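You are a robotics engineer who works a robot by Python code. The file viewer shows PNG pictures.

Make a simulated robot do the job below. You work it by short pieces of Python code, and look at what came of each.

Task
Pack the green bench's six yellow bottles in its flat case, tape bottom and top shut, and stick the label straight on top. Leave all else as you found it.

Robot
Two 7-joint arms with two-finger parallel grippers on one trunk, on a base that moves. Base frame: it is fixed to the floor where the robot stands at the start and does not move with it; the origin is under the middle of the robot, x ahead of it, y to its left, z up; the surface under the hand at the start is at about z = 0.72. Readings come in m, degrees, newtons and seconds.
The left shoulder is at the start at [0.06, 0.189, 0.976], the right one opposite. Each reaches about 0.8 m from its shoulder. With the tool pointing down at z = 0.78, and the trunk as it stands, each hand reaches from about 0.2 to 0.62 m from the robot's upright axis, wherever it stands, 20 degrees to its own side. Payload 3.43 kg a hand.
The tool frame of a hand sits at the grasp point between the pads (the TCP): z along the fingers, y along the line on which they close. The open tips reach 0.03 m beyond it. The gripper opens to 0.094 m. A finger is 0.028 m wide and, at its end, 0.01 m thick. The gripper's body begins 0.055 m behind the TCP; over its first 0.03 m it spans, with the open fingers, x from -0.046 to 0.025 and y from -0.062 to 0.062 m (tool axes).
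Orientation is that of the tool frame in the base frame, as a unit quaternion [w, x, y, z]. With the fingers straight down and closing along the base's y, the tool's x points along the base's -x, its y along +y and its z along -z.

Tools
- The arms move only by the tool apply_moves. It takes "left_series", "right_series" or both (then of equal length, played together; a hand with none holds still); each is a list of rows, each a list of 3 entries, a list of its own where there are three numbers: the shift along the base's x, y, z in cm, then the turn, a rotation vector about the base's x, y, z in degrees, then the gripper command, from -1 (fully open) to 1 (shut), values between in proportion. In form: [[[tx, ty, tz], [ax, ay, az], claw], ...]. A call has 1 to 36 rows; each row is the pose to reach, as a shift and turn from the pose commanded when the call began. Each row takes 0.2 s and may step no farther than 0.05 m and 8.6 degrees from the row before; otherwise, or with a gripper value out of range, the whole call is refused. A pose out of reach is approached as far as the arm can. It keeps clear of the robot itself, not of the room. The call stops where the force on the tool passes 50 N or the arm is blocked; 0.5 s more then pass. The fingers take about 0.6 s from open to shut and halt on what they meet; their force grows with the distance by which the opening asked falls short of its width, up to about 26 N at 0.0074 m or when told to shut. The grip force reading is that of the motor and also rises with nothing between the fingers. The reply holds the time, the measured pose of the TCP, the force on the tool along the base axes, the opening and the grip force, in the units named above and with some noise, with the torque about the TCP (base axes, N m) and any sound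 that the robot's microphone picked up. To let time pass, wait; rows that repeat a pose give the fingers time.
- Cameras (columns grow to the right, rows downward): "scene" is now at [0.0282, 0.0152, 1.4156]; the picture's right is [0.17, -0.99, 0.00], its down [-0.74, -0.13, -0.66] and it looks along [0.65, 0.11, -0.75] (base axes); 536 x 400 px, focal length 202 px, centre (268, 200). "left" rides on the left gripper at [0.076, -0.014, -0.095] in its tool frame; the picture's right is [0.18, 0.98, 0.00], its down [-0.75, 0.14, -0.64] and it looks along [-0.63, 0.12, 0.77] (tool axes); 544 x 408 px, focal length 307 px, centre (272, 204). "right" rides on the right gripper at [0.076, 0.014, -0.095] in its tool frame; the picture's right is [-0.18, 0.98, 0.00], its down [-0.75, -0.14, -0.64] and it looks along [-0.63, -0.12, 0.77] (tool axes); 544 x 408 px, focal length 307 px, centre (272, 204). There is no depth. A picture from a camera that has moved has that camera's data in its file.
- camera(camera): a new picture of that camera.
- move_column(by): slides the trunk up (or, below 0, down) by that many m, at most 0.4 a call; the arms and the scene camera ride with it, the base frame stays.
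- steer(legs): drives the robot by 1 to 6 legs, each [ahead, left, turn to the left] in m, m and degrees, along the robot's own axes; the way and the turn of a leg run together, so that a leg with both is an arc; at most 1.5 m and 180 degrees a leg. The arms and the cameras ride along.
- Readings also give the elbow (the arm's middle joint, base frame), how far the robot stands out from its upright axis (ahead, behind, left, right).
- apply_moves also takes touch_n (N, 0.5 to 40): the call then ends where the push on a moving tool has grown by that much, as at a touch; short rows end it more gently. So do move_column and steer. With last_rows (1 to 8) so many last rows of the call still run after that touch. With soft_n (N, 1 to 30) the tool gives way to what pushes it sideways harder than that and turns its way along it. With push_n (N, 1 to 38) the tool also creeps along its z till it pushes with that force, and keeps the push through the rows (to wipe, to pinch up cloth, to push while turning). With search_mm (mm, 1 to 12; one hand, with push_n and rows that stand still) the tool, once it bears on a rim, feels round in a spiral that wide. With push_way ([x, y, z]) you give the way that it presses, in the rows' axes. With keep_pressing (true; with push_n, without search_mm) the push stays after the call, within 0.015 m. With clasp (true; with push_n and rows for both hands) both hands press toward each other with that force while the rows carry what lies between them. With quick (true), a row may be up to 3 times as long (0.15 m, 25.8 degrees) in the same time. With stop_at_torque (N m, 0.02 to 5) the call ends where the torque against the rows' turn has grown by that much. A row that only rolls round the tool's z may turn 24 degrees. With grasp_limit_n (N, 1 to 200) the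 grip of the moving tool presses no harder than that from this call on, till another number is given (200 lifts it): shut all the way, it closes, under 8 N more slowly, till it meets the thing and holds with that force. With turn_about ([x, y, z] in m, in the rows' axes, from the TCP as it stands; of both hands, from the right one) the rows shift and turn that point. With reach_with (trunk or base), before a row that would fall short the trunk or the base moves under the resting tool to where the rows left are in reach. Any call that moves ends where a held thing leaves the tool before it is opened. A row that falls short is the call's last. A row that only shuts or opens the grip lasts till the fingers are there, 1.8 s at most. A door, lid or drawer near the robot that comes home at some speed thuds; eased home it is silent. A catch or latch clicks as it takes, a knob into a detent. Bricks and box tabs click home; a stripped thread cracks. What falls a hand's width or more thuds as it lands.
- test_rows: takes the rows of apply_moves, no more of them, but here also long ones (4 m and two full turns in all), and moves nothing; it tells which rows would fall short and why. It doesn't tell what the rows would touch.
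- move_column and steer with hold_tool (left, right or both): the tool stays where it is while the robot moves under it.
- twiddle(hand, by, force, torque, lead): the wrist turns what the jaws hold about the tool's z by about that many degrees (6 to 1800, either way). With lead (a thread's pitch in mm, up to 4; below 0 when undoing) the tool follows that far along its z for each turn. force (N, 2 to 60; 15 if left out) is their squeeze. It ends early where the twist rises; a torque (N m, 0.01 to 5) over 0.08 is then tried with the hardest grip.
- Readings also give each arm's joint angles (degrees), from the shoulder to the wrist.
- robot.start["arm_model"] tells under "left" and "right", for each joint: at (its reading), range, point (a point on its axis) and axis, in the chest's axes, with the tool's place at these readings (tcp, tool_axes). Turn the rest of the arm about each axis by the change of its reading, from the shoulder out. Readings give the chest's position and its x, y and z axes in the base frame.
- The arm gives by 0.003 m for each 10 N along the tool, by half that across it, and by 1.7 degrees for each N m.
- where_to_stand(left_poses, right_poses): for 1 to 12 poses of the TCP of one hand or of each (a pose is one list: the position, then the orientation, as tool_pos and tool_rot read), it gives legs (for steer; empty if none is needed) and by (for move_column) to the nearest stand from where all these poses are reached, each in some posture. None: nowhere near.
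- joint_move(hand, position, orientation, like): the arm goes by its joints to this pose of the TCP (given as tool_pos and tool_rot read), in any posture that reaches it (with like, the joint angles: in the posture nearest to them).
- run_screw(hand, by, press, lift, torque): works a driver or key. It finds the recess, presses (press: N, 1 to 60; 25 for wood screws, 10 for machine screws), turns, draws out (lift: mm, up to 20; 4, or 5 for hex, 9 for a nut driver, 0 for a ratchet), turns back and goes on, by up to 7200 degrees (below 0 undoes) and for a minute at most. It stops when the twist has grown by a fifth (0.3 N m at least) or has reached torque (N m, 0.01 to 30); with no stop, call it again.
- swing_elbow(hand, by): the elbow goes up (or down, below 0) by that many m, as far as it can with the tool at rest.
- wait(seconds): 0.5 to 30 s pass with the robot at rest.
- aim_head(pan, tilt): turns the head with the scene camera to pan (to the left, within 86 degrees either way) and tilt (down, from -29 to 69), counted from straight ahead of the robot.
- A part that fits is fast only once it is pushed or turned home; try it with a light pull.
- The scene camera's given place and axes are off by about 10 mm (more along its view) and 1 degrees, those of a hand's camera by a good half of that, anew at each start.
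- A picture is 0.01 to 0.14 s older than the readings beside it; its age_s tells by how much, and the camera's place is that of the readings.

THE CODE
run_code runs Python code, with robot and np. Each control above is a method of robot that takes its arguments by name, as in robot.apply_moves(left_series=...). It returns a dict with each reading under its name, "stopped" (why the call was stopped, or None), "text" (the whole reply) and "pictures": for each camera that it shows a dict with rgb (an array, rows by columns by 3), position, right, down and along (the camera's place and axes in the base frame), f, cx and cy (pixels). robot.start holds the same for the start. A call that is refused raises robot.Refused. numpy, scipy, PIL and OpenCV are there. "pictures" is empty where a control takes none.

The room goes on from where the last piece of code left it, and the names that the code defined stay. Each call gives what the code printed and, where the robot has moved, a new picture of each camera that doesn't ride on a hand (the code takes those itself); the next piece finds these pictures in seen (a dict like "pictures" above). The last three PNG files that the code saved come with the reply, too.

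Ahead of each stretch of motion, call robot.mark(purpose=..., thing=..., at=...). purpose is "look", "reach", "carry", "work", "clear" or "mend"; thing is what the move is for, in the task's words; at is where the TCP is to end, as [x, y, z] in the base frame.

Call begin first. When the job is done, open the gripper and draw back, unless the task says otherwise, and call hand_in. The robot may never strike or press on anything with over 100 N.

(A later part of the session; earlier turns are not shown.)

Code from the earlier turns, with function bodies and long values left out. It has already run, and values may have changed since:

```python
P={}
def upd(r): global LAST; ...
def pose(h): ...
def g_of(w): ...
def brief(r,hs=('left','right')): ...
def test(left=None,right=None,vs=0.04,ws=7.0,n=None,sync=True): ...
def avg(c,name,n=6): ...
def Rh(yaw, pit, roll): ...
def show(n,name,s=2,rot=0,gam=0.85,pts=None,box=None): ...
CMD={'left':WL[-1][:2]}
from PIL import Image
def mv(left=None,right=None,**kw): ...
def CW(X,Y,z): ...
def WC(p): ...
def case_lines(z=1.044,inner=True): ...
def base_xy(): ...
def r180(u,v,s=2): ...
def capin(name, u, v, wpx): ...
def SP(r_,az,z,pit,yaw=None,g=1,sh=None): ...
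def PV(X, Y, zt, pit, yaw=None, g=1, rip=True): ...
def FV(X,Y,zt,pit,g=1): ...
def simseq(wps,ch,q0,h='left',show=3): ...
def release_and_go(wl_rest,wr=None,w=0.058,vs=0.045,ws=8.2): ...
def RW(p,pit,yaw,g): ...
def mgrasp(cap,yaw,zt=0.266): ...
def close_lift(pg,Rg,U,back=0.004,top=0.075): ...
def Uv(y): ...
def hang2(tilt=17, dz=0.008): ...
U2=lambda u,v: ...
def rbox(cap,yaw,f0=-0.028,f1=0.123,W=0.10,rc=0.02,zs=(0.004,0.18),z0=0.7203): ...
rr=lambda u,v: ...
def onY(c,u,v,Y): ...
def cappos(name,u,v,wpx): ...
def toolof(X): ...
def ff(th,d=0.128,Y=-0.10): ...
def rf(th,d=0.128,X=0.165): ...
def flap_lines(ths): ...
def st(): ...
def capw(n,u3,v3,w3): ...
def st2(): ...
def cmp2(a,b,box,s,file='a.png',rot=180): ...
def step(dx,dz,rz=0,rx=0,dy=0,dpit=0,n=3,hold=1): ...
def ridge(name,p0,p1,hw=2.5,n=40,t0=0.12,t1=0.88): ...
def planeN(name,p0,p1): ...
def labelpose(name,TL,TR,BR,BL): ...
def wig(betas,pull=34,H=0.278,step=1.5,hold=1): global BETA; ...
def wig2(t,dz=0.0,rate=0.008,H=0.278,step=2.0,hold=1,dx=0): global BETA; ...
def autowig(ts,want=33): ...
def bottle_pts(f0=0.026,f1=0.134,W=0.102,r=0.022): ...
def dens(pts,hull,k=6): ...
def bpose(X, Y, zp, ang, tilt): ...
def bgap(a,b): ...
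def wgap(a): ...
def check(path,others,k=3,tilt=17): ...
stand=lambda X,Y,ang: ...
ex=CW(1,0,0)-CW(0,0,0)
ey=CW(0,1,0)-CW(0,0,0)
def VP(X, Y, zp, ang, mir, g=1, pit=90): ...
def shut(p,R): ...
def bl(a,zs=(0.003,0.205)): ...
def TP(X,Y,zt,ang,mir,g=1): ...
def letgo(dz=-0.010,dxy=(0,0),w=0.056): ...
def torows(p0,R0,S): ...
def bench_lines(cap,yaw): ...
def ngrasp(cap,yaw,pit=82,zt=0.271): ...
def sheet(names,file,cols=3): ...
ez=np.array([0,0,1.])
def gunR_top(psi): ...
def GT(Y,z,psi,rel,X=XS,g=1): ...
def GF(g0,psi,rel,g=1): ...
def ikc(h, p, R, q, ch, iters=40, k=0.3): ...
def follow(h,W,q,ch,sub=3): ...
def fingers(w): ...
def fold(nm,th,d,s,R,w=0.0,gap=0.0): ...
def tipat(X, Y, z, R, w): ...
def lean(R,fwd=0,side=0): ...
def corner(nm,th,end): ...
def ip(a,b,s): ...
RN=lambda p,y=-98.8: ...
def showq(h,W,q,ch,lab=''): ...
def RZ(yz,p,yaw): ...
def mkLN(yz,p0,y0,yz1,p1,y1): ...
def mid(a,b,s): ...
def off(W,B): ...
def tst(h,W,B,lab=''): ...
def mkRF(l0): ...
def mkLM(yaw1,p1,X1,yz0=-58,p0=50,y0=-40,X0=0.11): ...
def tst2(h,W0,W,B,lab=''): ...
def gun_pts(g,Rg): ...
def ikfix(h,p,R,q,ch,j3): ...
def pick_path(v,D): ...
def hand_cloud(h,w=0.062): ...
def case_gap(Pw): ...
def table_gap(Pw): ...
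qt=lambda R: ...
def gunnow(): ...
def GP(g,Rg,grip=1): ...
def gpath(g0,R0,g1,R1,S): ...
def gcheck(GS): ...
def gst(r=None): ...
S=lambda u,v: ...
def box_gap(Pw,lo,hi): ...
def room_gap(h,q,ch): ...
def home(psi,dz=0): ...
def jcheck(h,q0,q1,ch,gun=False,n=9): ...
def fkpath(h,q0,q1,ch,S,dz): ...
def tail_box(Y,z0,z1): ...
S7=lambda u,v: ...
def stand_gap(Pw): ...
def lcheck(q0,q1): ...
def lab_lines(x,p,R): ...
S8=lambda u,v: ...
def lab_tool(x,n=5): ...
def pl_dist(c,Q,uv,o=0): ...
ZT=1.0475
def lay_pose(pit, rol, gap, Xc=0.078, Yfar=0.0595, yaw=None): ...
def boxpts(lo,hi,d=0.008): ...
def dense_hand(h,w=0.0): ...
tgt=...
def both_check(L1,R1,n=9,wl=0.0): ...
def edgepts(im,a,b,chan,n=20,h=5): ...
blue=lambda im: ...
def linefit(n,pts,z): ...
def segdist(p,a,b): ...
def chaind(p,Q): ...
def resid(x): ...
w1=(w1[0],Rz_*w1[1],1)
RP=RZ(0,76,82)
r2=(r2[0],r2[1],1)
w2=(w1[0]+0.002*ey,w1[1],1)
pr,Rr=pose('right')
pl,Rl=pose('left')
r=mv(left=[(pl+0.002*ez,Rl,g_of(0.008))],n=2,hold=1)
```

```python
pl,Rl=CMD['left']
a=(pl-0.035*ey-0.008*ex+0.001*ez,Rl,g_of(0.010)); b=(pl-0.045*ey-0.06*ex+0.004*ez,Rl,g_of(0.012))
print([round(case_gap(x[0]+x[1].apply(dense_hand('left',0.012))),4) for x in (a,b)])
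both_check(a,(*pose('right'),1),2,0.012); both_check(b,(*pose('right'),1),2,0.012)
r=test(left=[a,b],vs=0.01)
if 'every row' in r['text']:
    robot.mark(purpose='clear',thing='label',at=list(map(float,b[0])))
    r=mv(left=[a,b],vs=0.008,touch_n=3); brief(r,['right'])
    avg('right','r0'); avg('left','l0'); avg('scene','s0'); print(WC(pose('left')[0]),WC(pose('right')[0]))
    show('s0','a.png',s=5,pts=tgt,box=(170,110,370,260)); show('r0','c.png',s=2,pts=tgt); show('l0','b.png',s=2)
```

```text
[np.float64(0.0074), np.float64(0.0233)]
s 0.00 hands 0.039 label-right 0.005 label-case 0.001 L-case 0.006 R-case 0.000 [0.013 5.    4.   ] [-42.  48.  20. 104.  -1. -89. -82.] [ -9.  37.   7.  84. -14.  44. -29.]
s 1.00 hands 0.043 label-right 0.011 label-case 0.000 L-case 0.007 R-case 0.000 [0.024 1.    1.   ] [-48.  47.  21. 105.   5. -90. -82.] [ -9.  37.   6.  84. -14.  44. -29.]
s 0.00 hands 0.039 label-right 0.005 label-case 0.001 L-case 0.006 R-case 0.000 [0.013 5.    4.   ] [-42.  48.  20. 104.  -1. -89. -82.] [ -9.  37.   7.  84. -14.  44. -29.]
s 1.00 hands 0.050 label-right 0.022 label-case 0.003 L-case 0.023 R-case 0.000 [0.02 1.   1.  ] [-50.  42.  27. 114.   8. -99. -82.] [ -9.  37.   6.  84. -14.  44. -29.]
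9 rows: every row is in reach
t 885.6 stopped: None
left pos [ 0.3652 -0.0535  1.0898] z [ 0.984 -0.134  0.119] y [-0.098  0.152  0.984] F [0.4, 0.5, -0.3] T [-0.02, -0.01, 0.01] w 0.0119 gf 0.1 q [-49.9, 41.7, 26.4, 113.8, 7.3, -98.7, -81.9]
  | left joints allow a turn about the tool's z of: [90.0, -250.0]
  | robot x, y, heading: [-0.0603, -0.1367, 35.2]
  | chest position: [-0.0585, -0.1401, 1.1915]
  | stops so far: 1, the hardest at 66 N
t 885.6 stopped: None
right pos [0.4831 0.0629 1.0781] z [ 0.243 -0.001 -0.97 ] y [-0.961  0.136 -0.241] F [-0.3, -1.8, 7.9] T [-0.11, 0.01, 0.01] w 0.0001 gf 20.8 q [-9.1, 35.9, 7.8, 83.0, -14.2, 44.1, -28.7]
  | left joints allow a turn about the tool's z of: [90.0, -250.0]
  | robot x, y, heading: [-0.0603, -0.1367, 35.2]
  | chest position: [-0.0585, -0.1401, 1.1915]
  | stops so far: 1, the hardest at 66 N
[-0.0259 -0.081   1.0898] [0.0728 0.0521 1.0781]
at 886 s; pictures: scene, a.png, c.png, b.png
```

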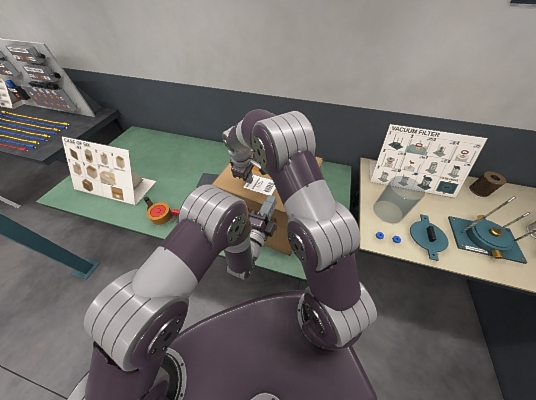

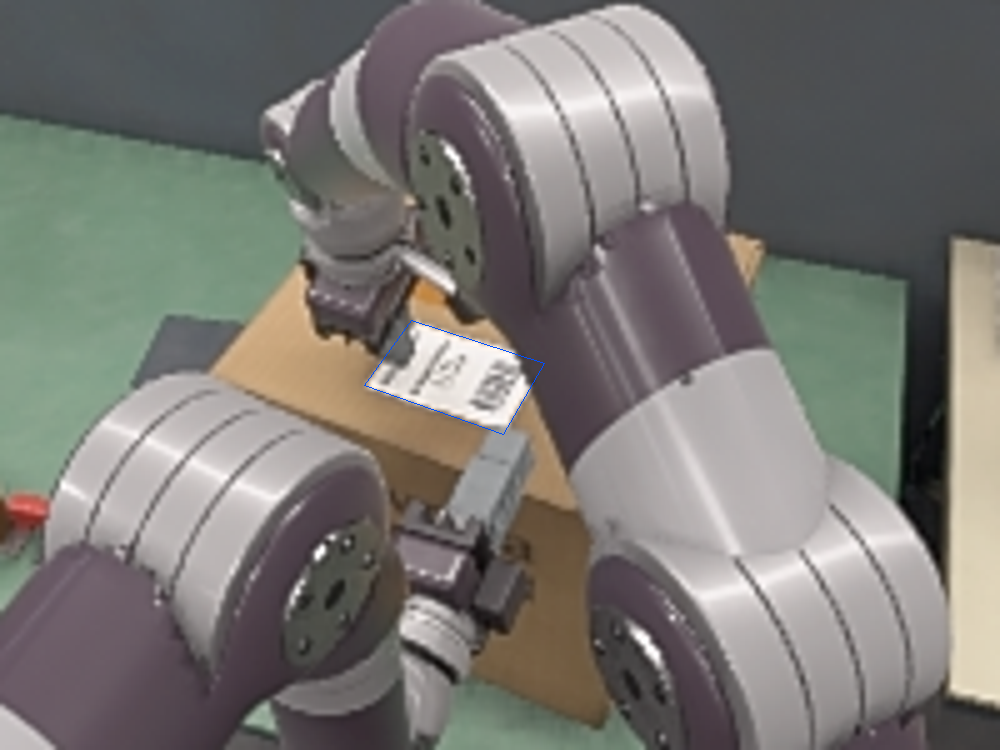

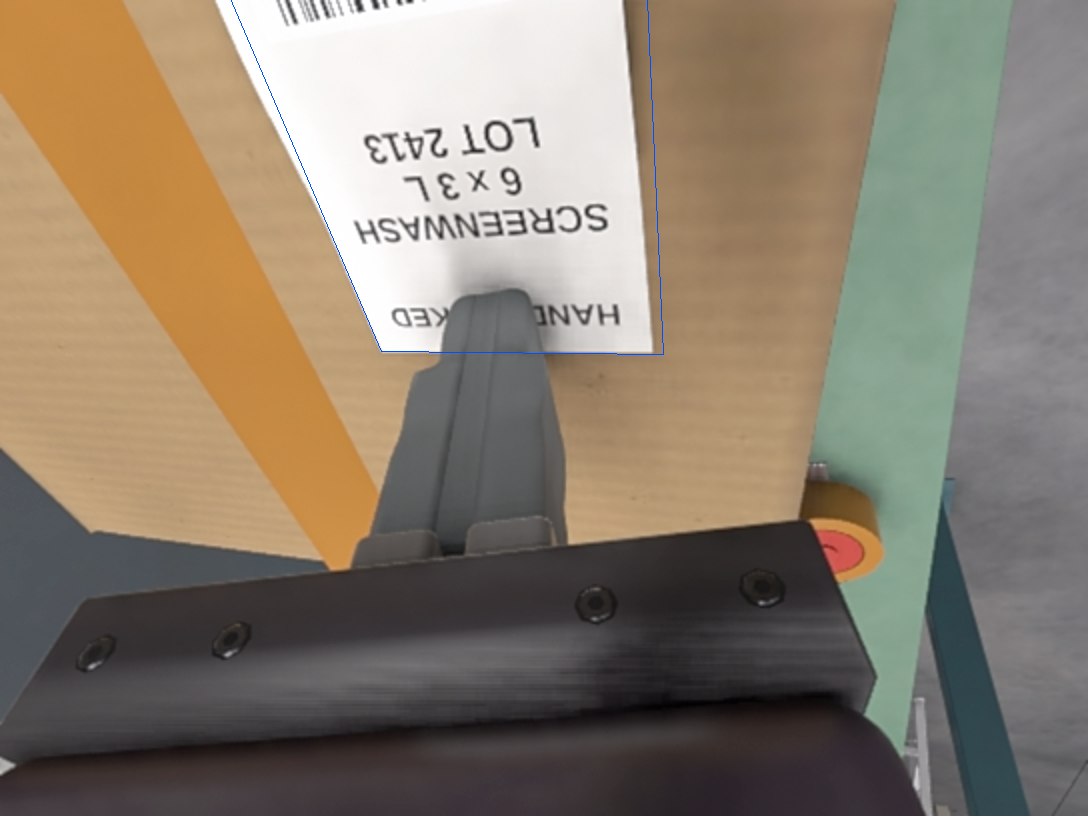

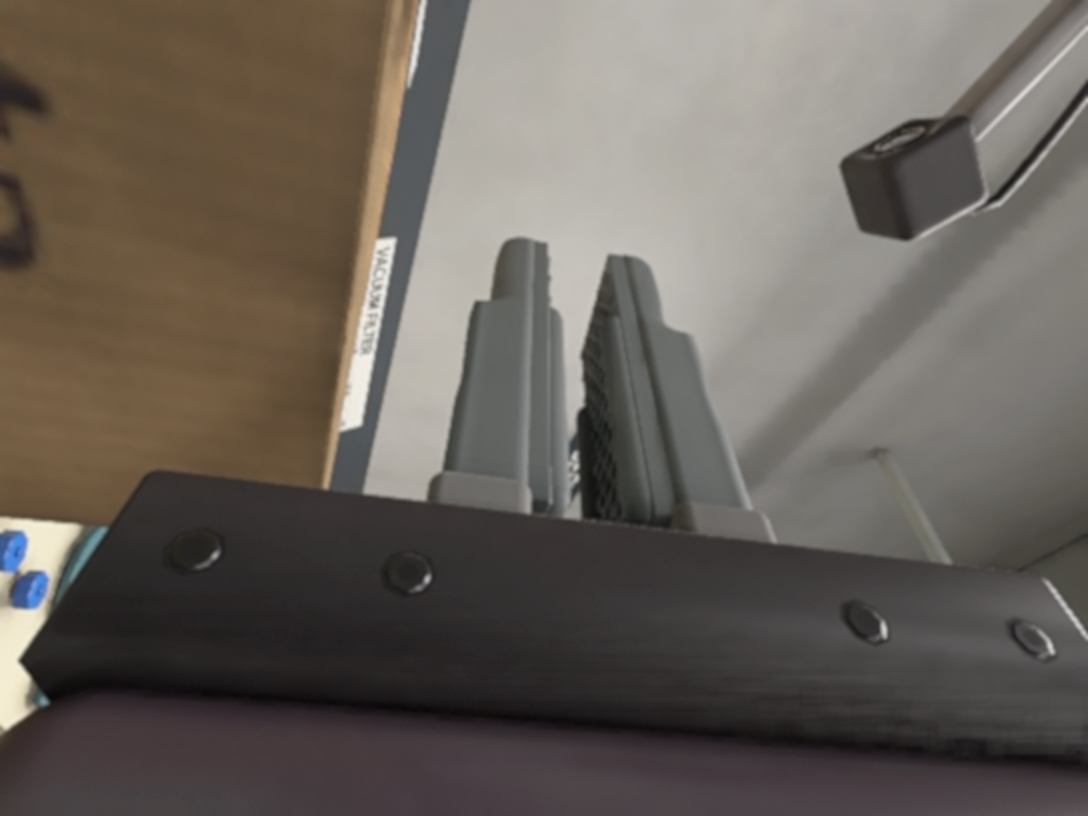

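```python
pl,Rl=CMD['left']
a=(CW(-0.075,-0.02,1.10),Rh(0,-3,85),g_of(0.02)); b=(CW(-0.16,0.16,1.11),Rh(15,6,88),-1)
both_check(a,(*pose('right'),1),3,0.02); both_check(b,(*pose('right'),1),4,0.02)
r=test(left=[a,b],vs=0.03)
if 'every row' in r['text']:
    robot.mark(purpose='clear',thing='label',at=list(map(float,b[0])))
    r=mv(left=[a,b],vs=0.03)
    pr,Rr=pose('right')
    robot.mark(purpose='work',thing='label',at=list(map(float,pr-0.097*ey)))
    CMD.pop('right',None)
    rows=[[list(map(float,-ey*0.5*k)),[0,0,0],1] for k in range(1,6)]
    r=upd(robot.apply_moves(right_series=rows,push_n=6,push_way=[0,0,-1])); brief(r,['right'])
    avg('right','r0'); avg('scene','s0'); print(WC(pose('right')[0]))
    show('s0','a.png',s=5,pts=tgt,box=(170,110,370,260)); show('r0','c.png',s=2,pts=tgt)
```

```text
s 0.00 hands 0.046 label-right 0.021 label-case 0.005 L-case 0.021 R-case 0.000 [0.022 1.    1.   ] [-50.  41.  27. 113.   7. -99. -82.] [ -9.  37.   7.  84. -14.  44. -29.]
s 0.50 hands 0.055 label-right 0.030 label-case 0.009 L-case 0.036 R-case 0.000 [0.036 1.    1.   ] [ -47.   36.   30.  118.    8. -100.  -83.] [ -9.  37.   6.  84. -14.  44. -29.]
s 1.00 hands 0.058 label-right 0.027 label-case 0.016 L-case 0.056 R-case 0.000 [0.042 5.    4.   ] [ -43.   32.   33.  122.    8. -100.  -84.] [ -9.  38.   5.  85. -14.  44. -29.]
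s 0.00 hands 0.046 label-right 0.021 label-case 0.005 L-case 0.021 R-case 0.000 [0.022 1.    1.   ] [-50.  41.  27. 113.   7. -99. -82.] [ -9.  37.   7.  84. -14.  44. -29.]
s 0.33 hands 0.049 label-right 0.028 label-case 0.008 L-case 0.050 R-case 0.000 [0.031 5.    4.   ] [-38.  33.  31. 122.   3. -99. -83.] [ -9.  37.   6.  84. -14.  44. -29.]
s 0.67 hands 0.082 label-right 0.050 label-case 0.054 L-case 0.092 R-case 0.000 [0.069 5.    4.   ] [-23.  26.  34. 128.  -4. -96. -86.] [ -9.  38.   5.  85. -14.  44. -29.]
s 1.00 hands 0.151 label-right 0.144 label-case 0.093 L-case 0.137 R-case 0.000 [0.143 5.    4.   ] [ -6.  21.  34. 130. -14. -89. -89.] [ -9.  38.   4.  85. -14.  44. -28.]
10 rows: every row is in reach
t 888.7 stopped: None
left pos [0.2706 0.2035 1.11  ] z [ 0.962  0.253 -0.099] y [0.087 0.06  0.994] F [-0.1, -0.3, -0.3] T [0.01, -0.02, -0.02] w 0.0938 gf 0.1 q [-6.7, 26.1, 26.3, 134.9, -13.4, -91.6, -89.6]
  | left joints allow a turn about the tool's z of: [80.0, -260.0]
  | robot x, y, heading: [-0.0603, -0.1367, 35.2]
  | chest position: [-0.0588, -0.1396, 1.1917]
  | stops so far: 1, the hardest at 66 N
t 890.1 stopped: None
right pos [0.4777 0.0418 1.0795] z [ 0.245  0.006 -0.969] y [-0.961  0.137 -0.242] F [0.3, 5.9, 5.0] T [0.14, 0.06, -0.06] w 0.0001 gf 20.5 q [-7.2, 30.9, 11.2, 87.1, -14.0, 40.7, -30.1]
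  | right joints allow a turn about the tool's z of: [200.0, -140.0]
  | robot x, y, heading: [-0.0603, -0.1367, 35.2]
  | chest position: [-0.0591, -0.1371, 1.1916]
  | stops so far: 1, the hardest at 66 N
[0.0707 0.0304 1.0795]
at 890 s; pictures: scene, a.png, c.png
```

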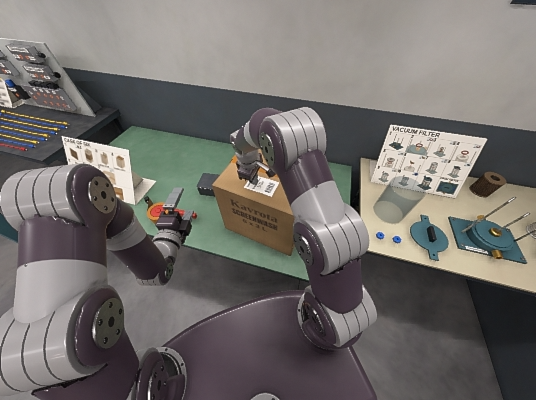

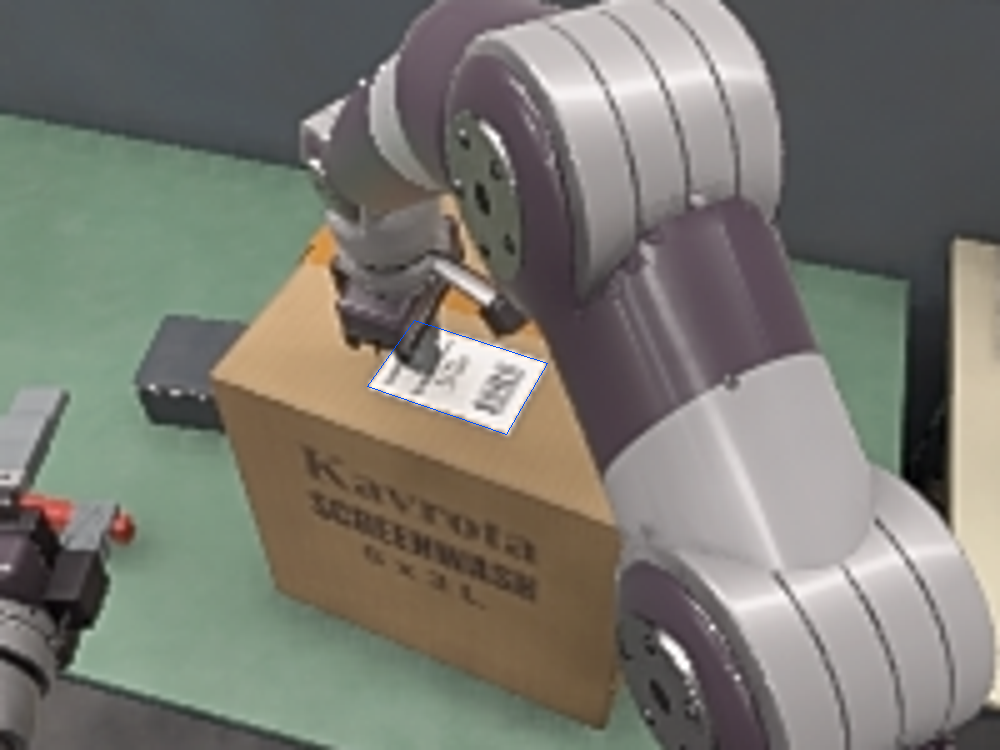

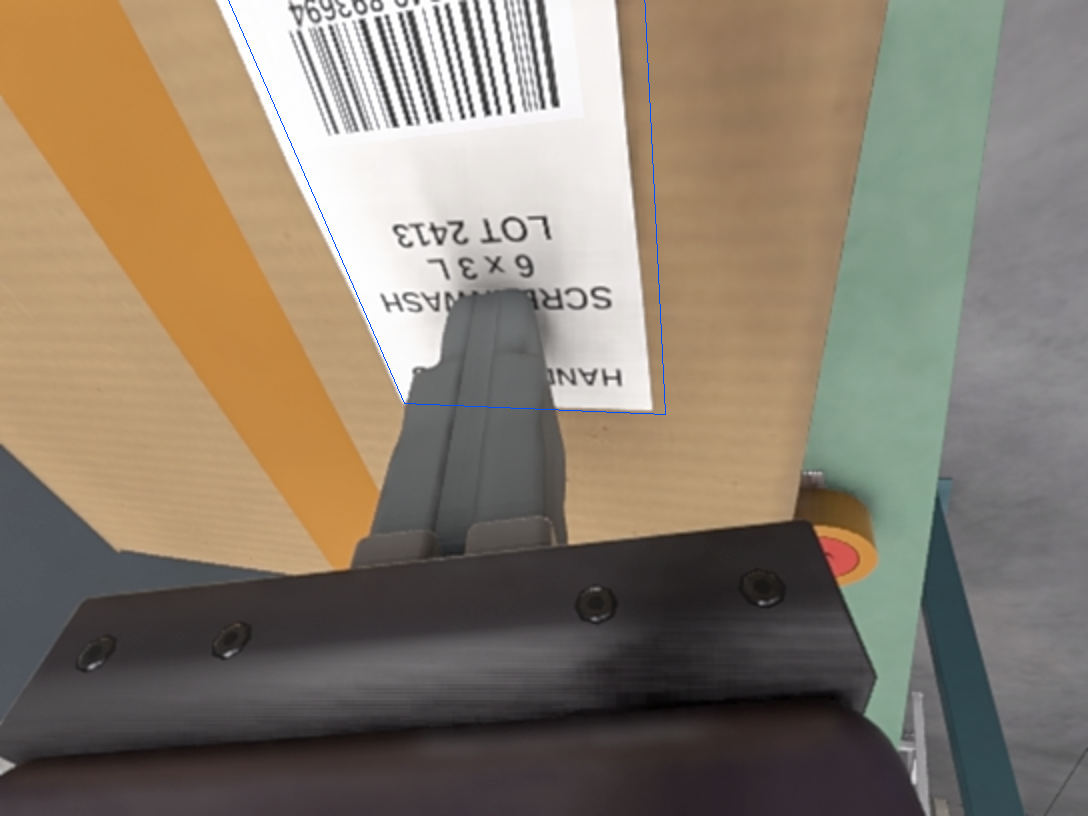

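```python
rows=[[list(map(float,-ey*0.5*k)),[0,0,0],1] for k in range(1,17)]
print(robot.test_rows(right_series=rows)['text'])
r=upd(robot.apply_moves(right_series=rows,push_n=8,push_way=[0,0,-1])); brief(r,['right'])
avg('right','r0'); avg('scene','s0'); print(WC(pose('right')[0]))
show('s0','a.png',s=5,pts=tgt,box=(170,110,370,260)); show('r0','c.png',s=2,pts=tgt)
```

```text
every row is in reach
t 893.8 stopped: None
right pos [ 0.466  -0.0355  1.0777] z [ 0.245  0.007 -0.969] y [-0.959  0.146 -0.242] F [1.1, 7.2, 6.4] T [0.18, 0.01, -0.02] w 0.0001 gf 20.7 q [0.2, 19.9, 15.6, 100.9, -14.5, 32.3, -35.4]
  | right joints allow a turn about the tool's z of: [210.0, -130.0]
  | robot x, y, heading: [-0.0603, -0.1367, 35.2]
  | chest position: [-0.0591, -0.137, 1.1916]
  | stops so far: 1, the hardest at 66 N
[ 0.0709 -0.0478  1.0777]
at 894 s; pictures: scene, a.png, c.png
```

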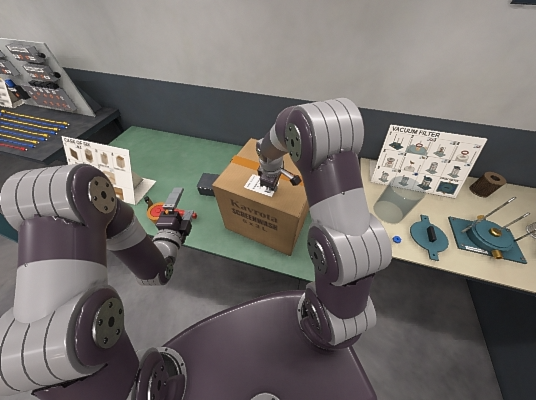

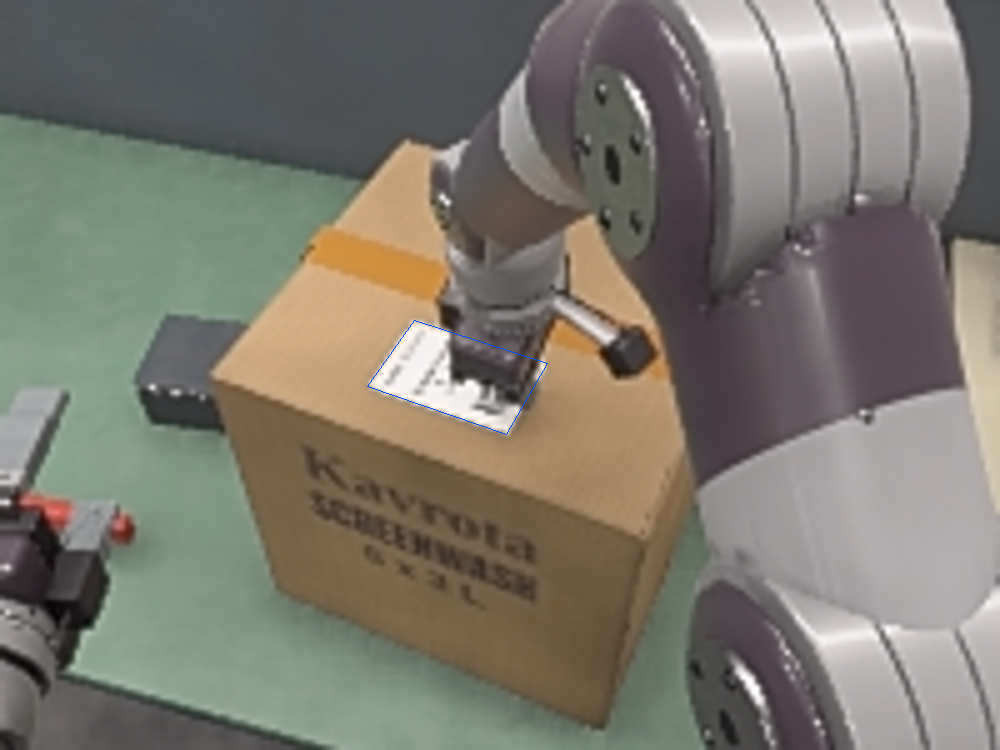

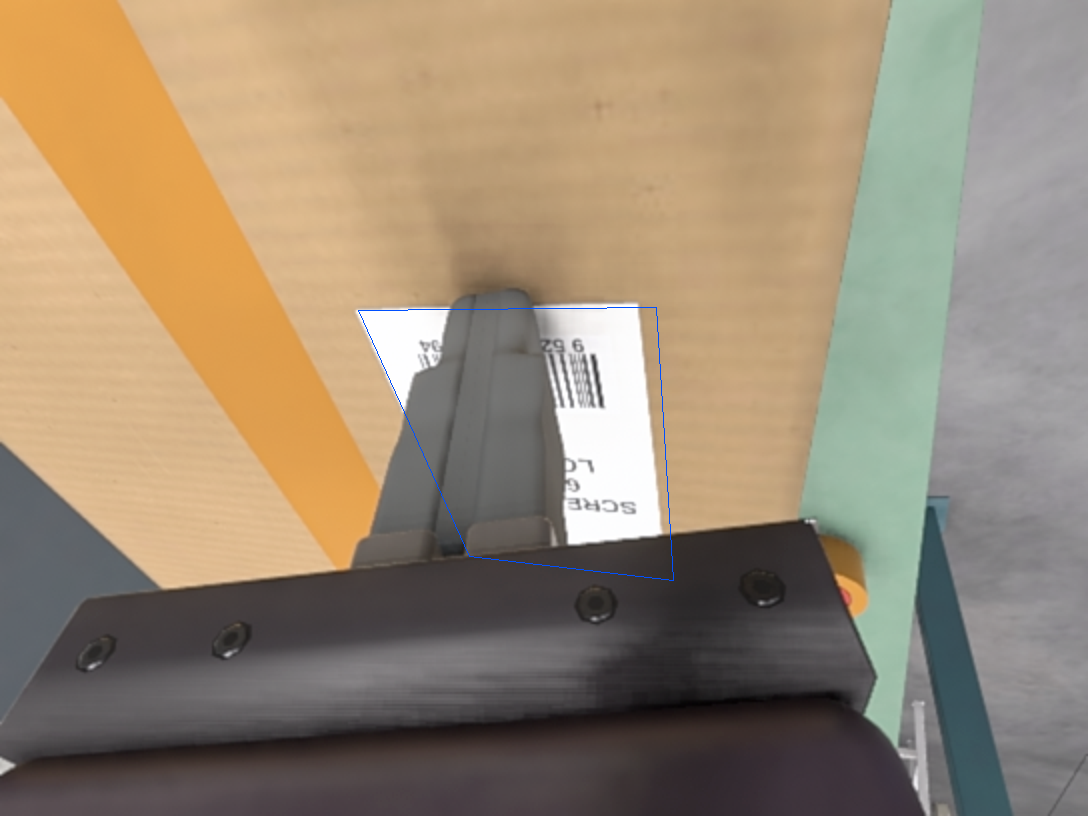

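```python
way=np.array([[0,0],[0.024,0.004],[0.024,0.097],[-0.022,0.097],[-0.022,0.002]])
sl=np.r_[0,np.cumsum(np.linalg.norm(np.diff(way,axis=0),axis=1))]; cnt=[4,13,6,13]; pts=[]
for i,n_ in enumerate(cnt):
    for k in range(1,n_+1): pts.append(way[i]+(way[i+1]-way[i])*k/n_)
rows=[[list(map(float,100*(p[0]*ex+p[1]*ey))),[0,0,0],1] for p in pts]
t=robot.test_rows(right_series=rows)['text']; print(len(rows),t)
if 'every row' in t:
    pr,_=pose('right'); robot.mark(purpose='work',thing='label',at=list(map(float,pr+way[-1,0]*ex+way[-1,1]*ey)))
    r=upd(robot.apply_moves(right_series=rows,push_n=8,push_way=[0,0,-1])); brief(r,['right'])
    avg('right','r0'); avg('scene','s0'); print(WC(pose('right')[0]))
    show('s0','a.png',s=5,pts=tgt+case_lines(ZT,False),box=(170,110,370,260)); show('r0','c.png',s=2,pts=tgt)
```

```text
36 every row is in reach
t 901.5 stopped: None
right pos [ 0.4446 -0.0317  1.0791] z [ 0.244  0.006 -0.97 ] y [-0.96   0.143 -0.24 ] F [0.5, 6.5, 6.8] T [0.13, 0.02, 0.01] w 0.0001 gf 20.1 q [-2.4, 17.2, 17.2, 103.4, -15.9, 31.5, -31.6]
  | right joints allow a turn about the tool's z of: [200.0, -140.0]
  | robot x, y, heading: [-0.0603, -0.1367, 35.2]
  | chest position: [-0.0592, -0.1371, 1.1916]
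  | stops so far: 1, the hardest at 66 N
[ 0.0492 -0.0473  1.0791]
at 902 s; pictures: scene, a.png, c.png
```

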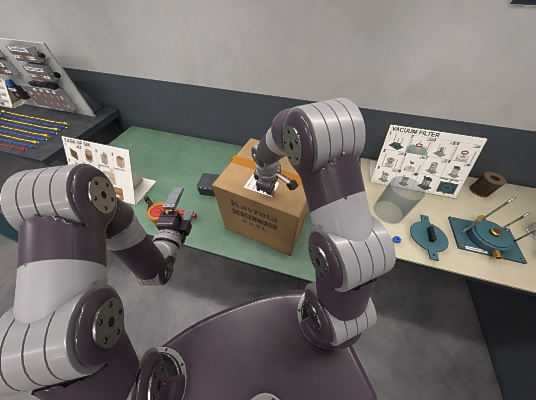

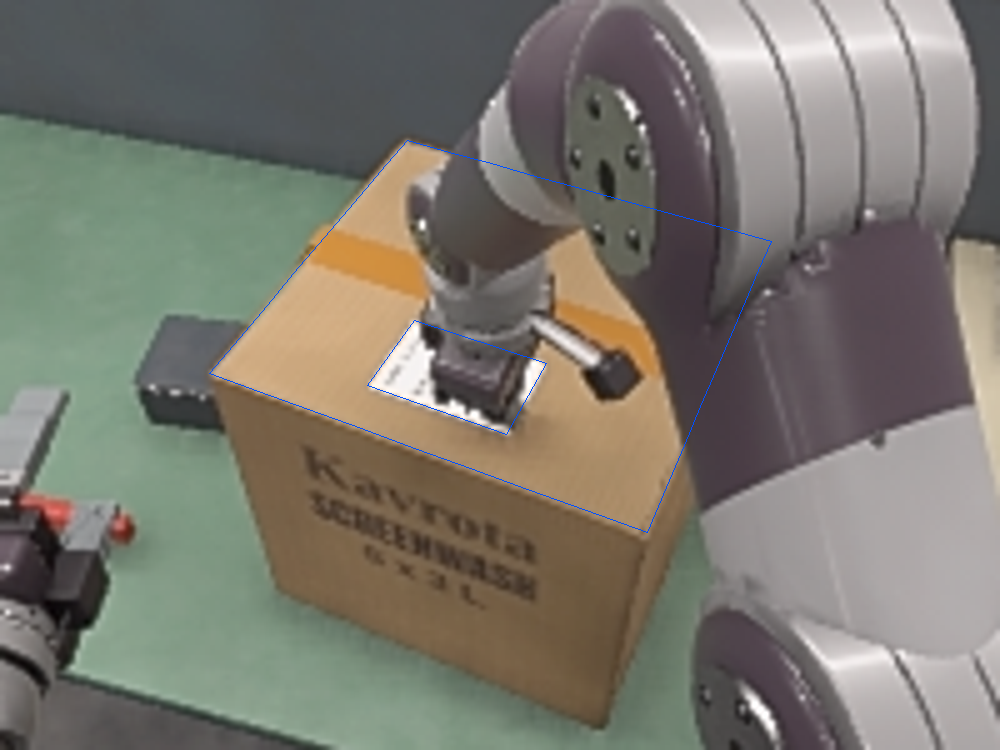

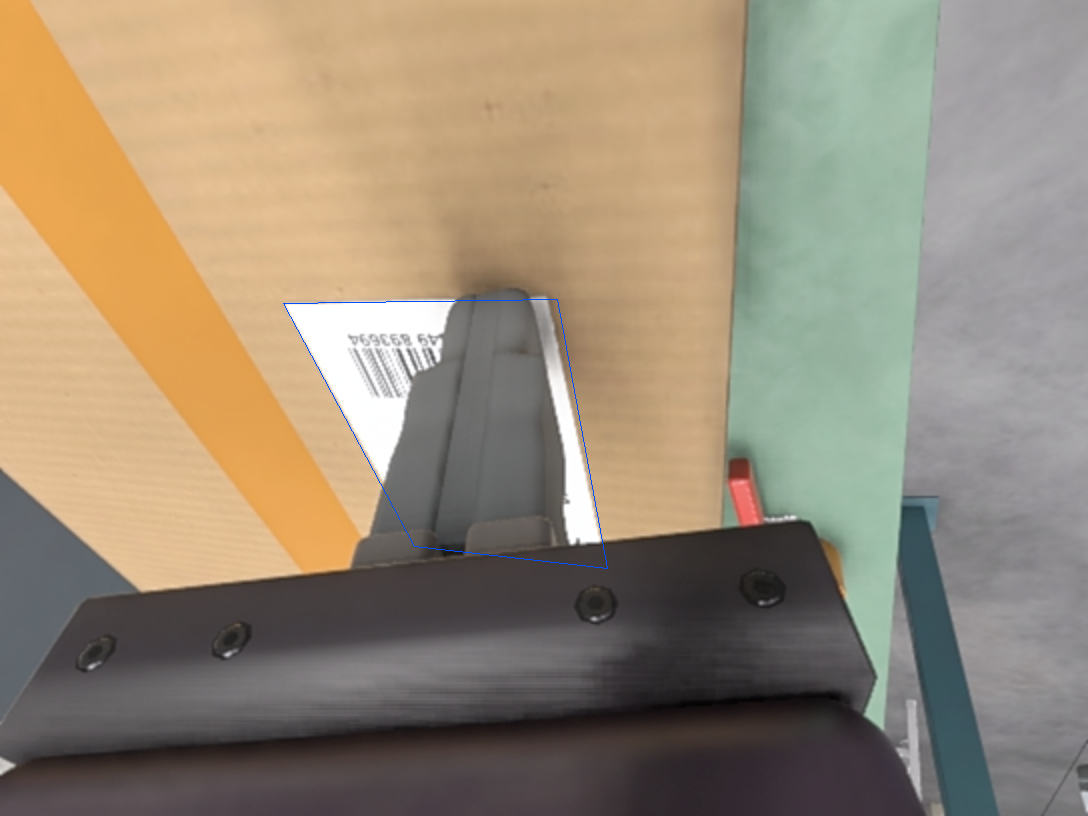

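```python
CMD.pop('right',None); pr,Rr=pose('right')
a=(pr+0.03*ez,Rr,1); b=(CW(-0.07,-0.13,1.17),RZ(35,62,65),-1)
both_check((*pose('left'),-1),b,4)
r=test(right=[a,b],vs=0.025,ws=5)
if 'every row' in r['text']:
    robot.mark(purpose='clear',thing='label',at=list(map(float,b[0])))
    r=mv(right=[a,b],vs=0.025,ws=5)
    avg('right','r0'); avg('scene','s0'); avg('left','l0')
    show('s0','a.png',s=2.4); show('r0','c.png',s=2); show('l0','b.png',s=2)
```

```text
s 0.00 hands 0.204 label-right 0.219 label-case 0.093 L-case 0.139 R-case 0.000 [0.196 5.    4.   ] [ -6.  23.  31. 132. -14. -90. -90.] [ -2.  17.  17. 103. -16.  32. -32.]
s 0.33 hands 0.200 label-right 0.234 label-case 0.093 L-case 0.139 R-case 0.030 [0.198 4.    4.   ] [ -6.  21.  34. 130. -14. -89. -89.] [ -2.   3.  19. 116. -12.  25. -29.]
s 0.67 hands 0.206 label-right 0.255 label-case 0.093 L-case 0.139 R-case 0.064 [0.204 4.    4.   ] [ -6.  20.  36. 129. -14. -89. -89.] [ -2.  -8.  14. 131.  -8.  21. -27.]
s 1.00 hands 0.223 label-right 0.280 label-case 0.093 L-case 0.139 R-case 0.110 [0.217 4.    5.   ] [ -6.  19.  37. 128. -14. -88. -89.] [ -3. -17.   3. 146.  -4.  20. -24.]
8 rows: every row is in reach
t 904.3 stopped: None
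right pos [ 0.3133 -0.0992  1.1666] z [ 0.381  0.266 -0.886] y [-0.862  0.449 -0.236] F [-0.1, -0.4, 0.2] T [0.02, 0.02, -0.04] w 0.0938 gf 0.0 q [-2.9, -18.9, 8.0, 143.9, -4.5, 19.3, -23.6]
  | right joints allow a turn about the tool's z of: [190.0, -150.0]
  | robot x, y, heading: [-0.0603, -0.1367, 35.2]
  | chest position: [-0.0601, -0.1393, 1.1946]
  | stops so far: 1, the hardest at 66 N
at 904 s; pictures: scene, a.png, c.png, b.png
```

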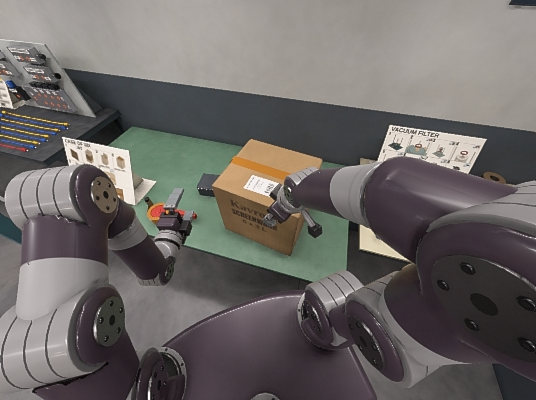

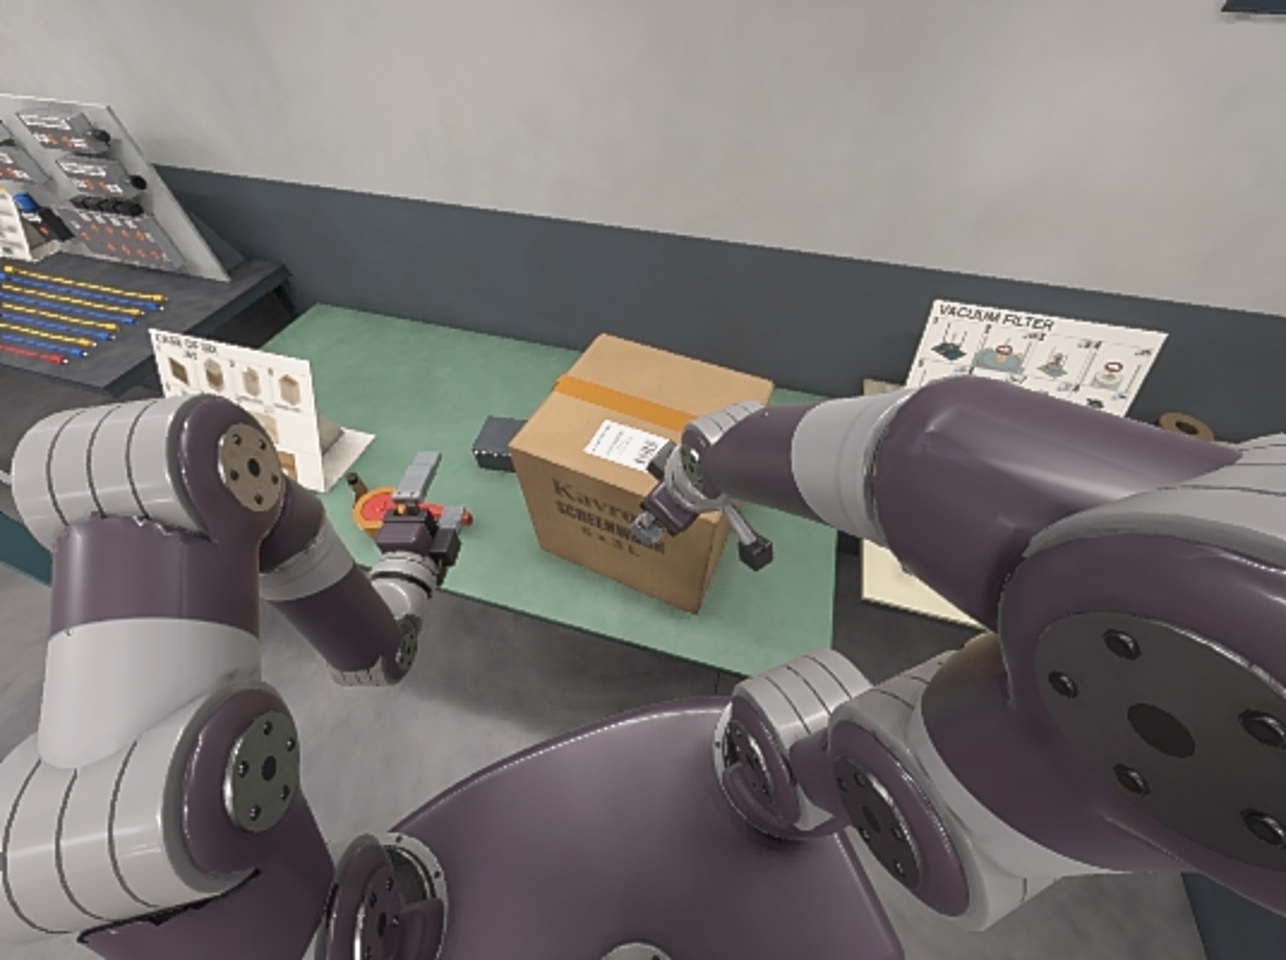

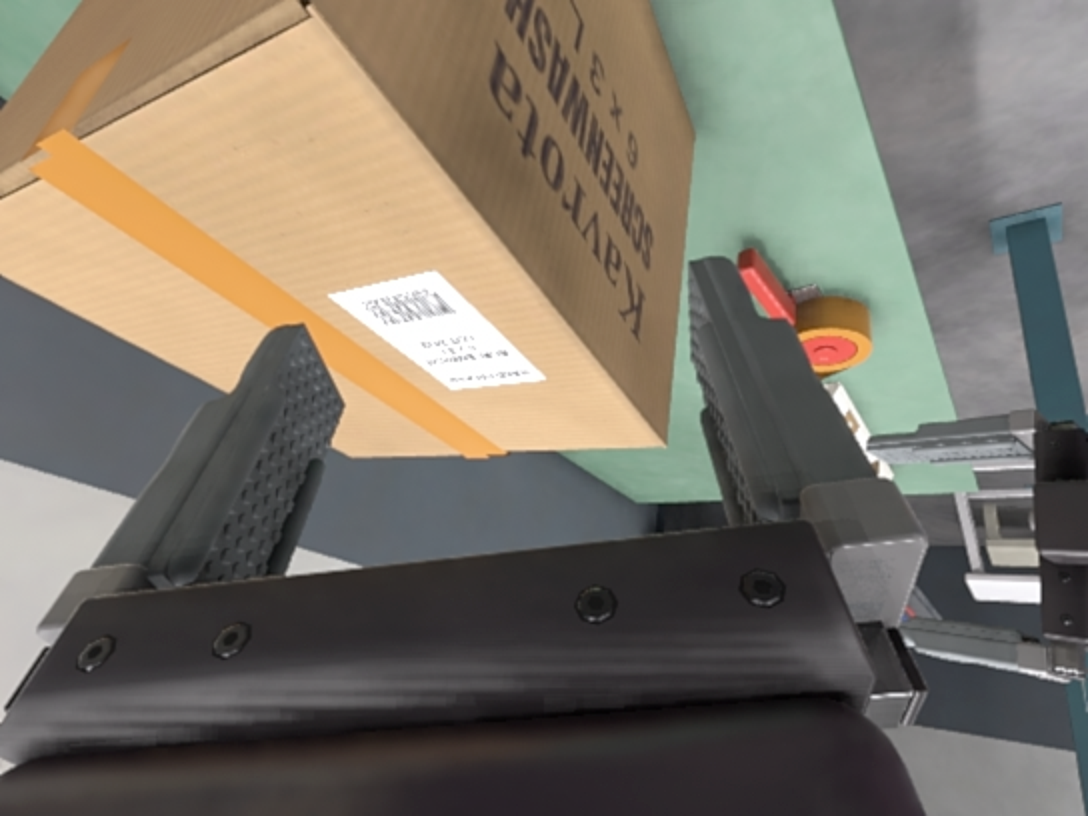

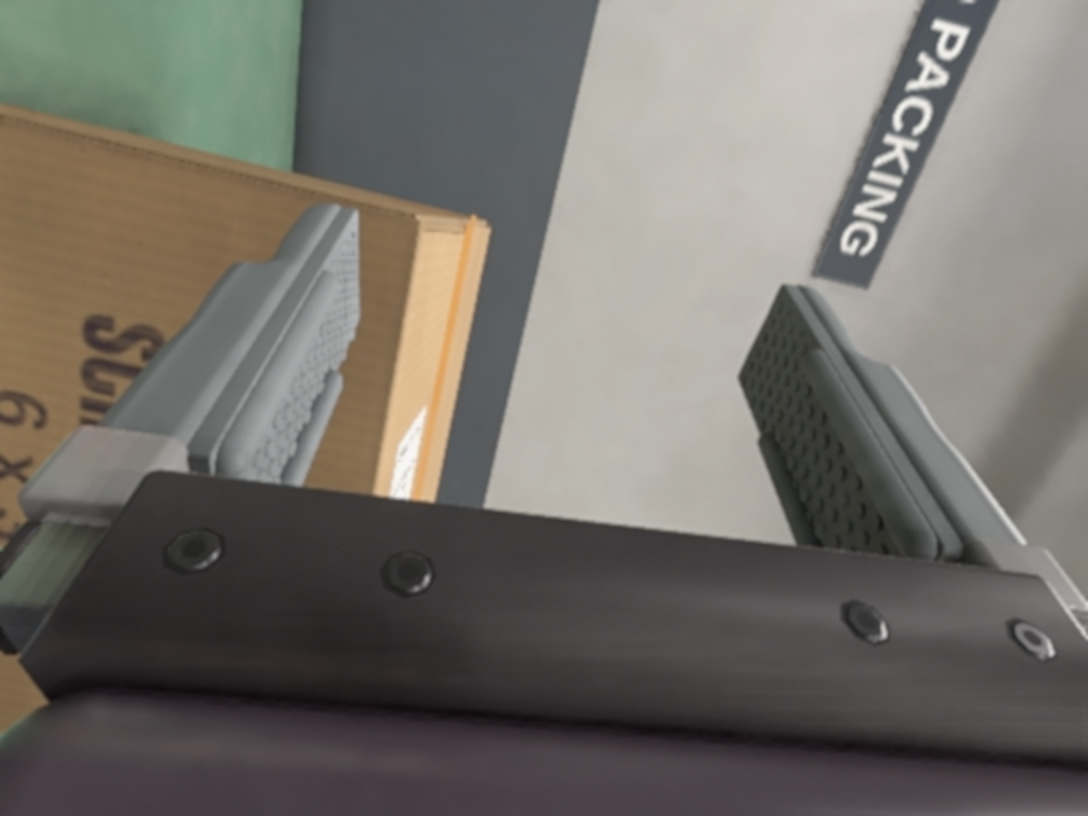

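```python
im=P['r0']['rgb'].astype(float)
for nm,a,b,ch_ in [('label near long',(221,139),(270,187),blue),('label far long',(168,150),(222,192),blue),('label short R',(170,146.5),(213,137),blue),('label short L',(229,194),(268,190.5),blue),
               ('tape near',(45,73),(145,152),blue),('tape near2',(165,168),(240,219),blue),('case near edge',(165,15),(328,217),lambda im: im[...,0]),('case left edge',(285,224.5),(328,222.5),lambda im: im[...,0])]:
    print(nm,linefit('r0',edgepts(im,a,b,ch_,20,3),ZT))
show('r0','c.png',s=4,rot=180,box=(0,0,360,260))
Image.fromarray(robot.start['pictures']['scene']['rgb']).resize((1072,800),Image.BICUBIC).save('a.png')
print([ (k,v.shape) for k,v in [(k,P[k]['rgb']) for k in list(P)[:40]]])
```

```text
label near long (array([ 0.0406, -0.0046]), np.float64(0.89), np.float64(0.00018))
label far long (array([ 0.1174, -0.0026]), np.float64(0.75), np.float64(0.00019))
label short R (array([ 0.0766, -0.0559]), np.float64(0.66), np.float64(0.00021))
label short L (array([0.0791, 0.0586]), np.float64(0.58), np.float64(0.00052))
tape near (array([ 0.1398, -0.1186]), np.float64(-0.88), np.float64(0.00032))
tape near2 (array([0.1423, 0.0471]), np.float64(1.14), np.float64(0.00063))
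case near edge (array([-0.0014, -0.0497]), np.float64(-0.44), np.float64(9e-05))
case left edge (array([0.0432, 0.1704]), np.float64(-0.45), np.float64(0.00056))
Traceback (most recent call last):
  File "code393", line 7, in <module>
    print([ (k,v.shape) for k,v in [(k,P[k]['rgb']) for k in list(P)[:40]]])
                                       ~~~~^^^^^^^
KeyError: 'rgb'
at 904 s; pictures: c.png, a.png
```

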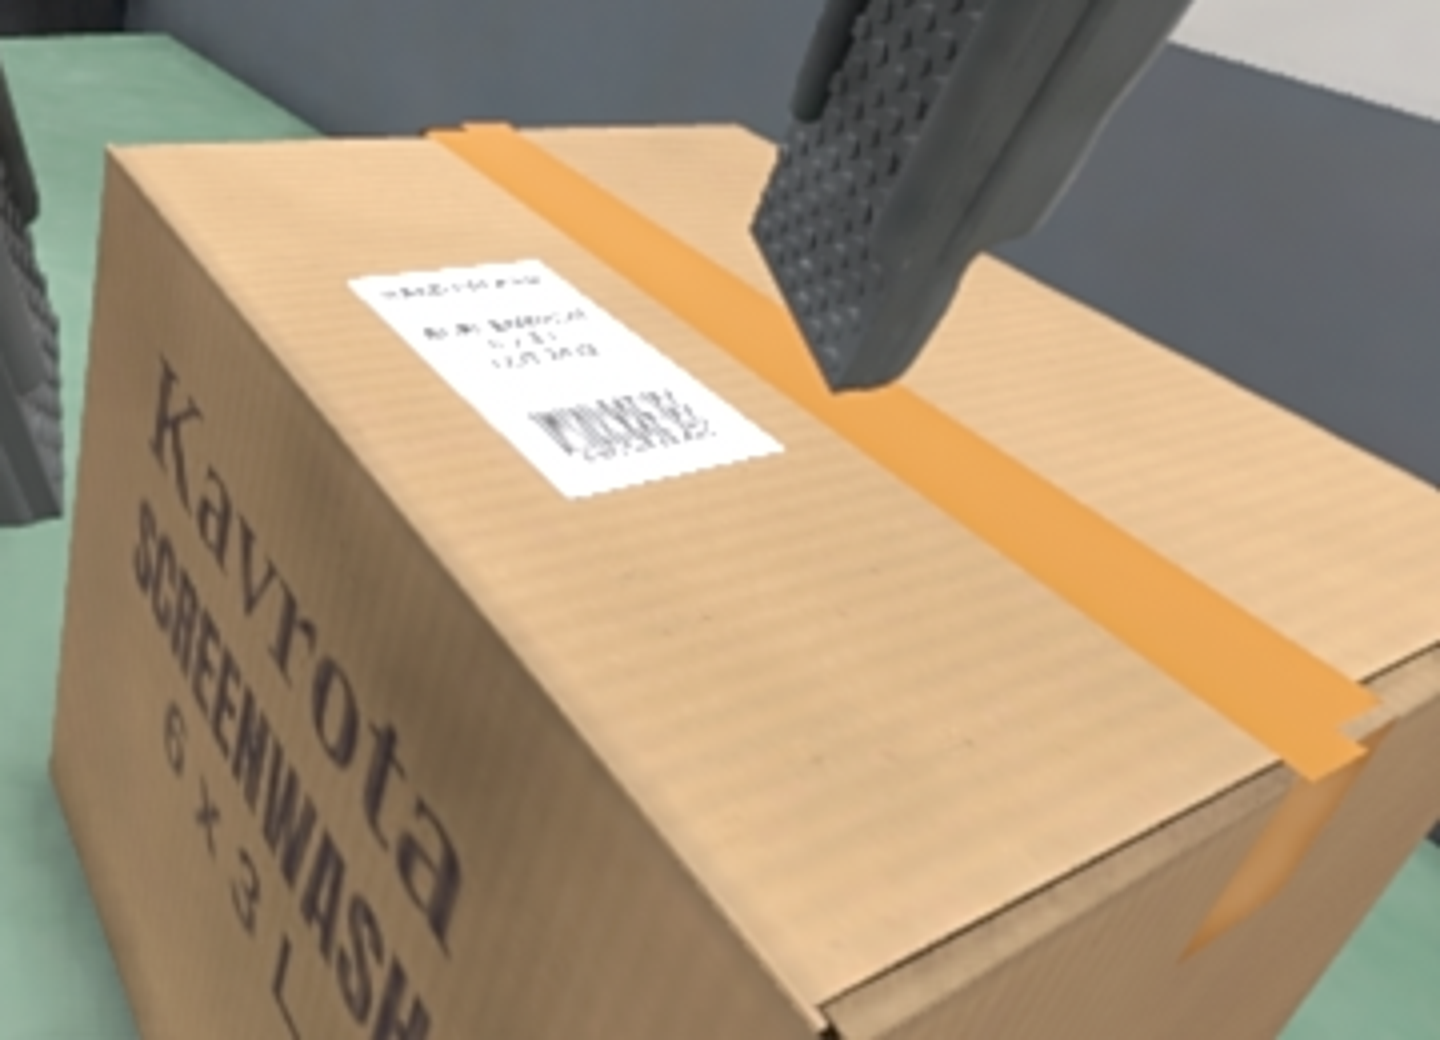

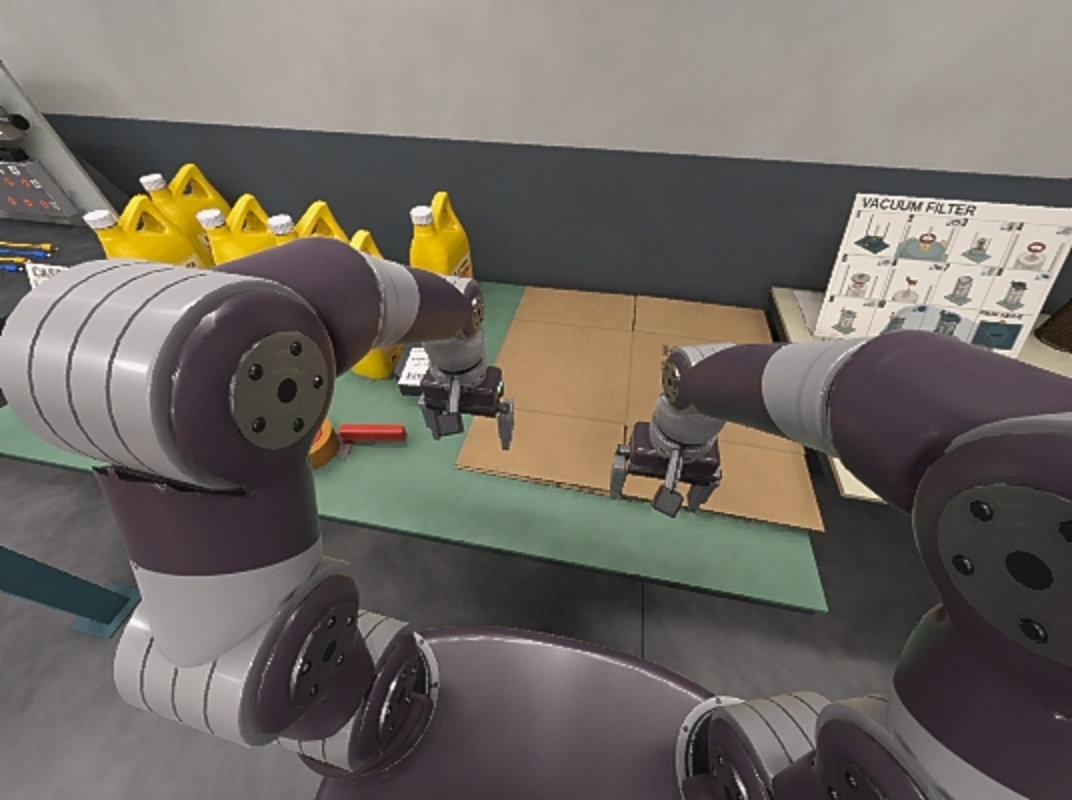

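Request:
hand_in()

```text
Handed in.
```

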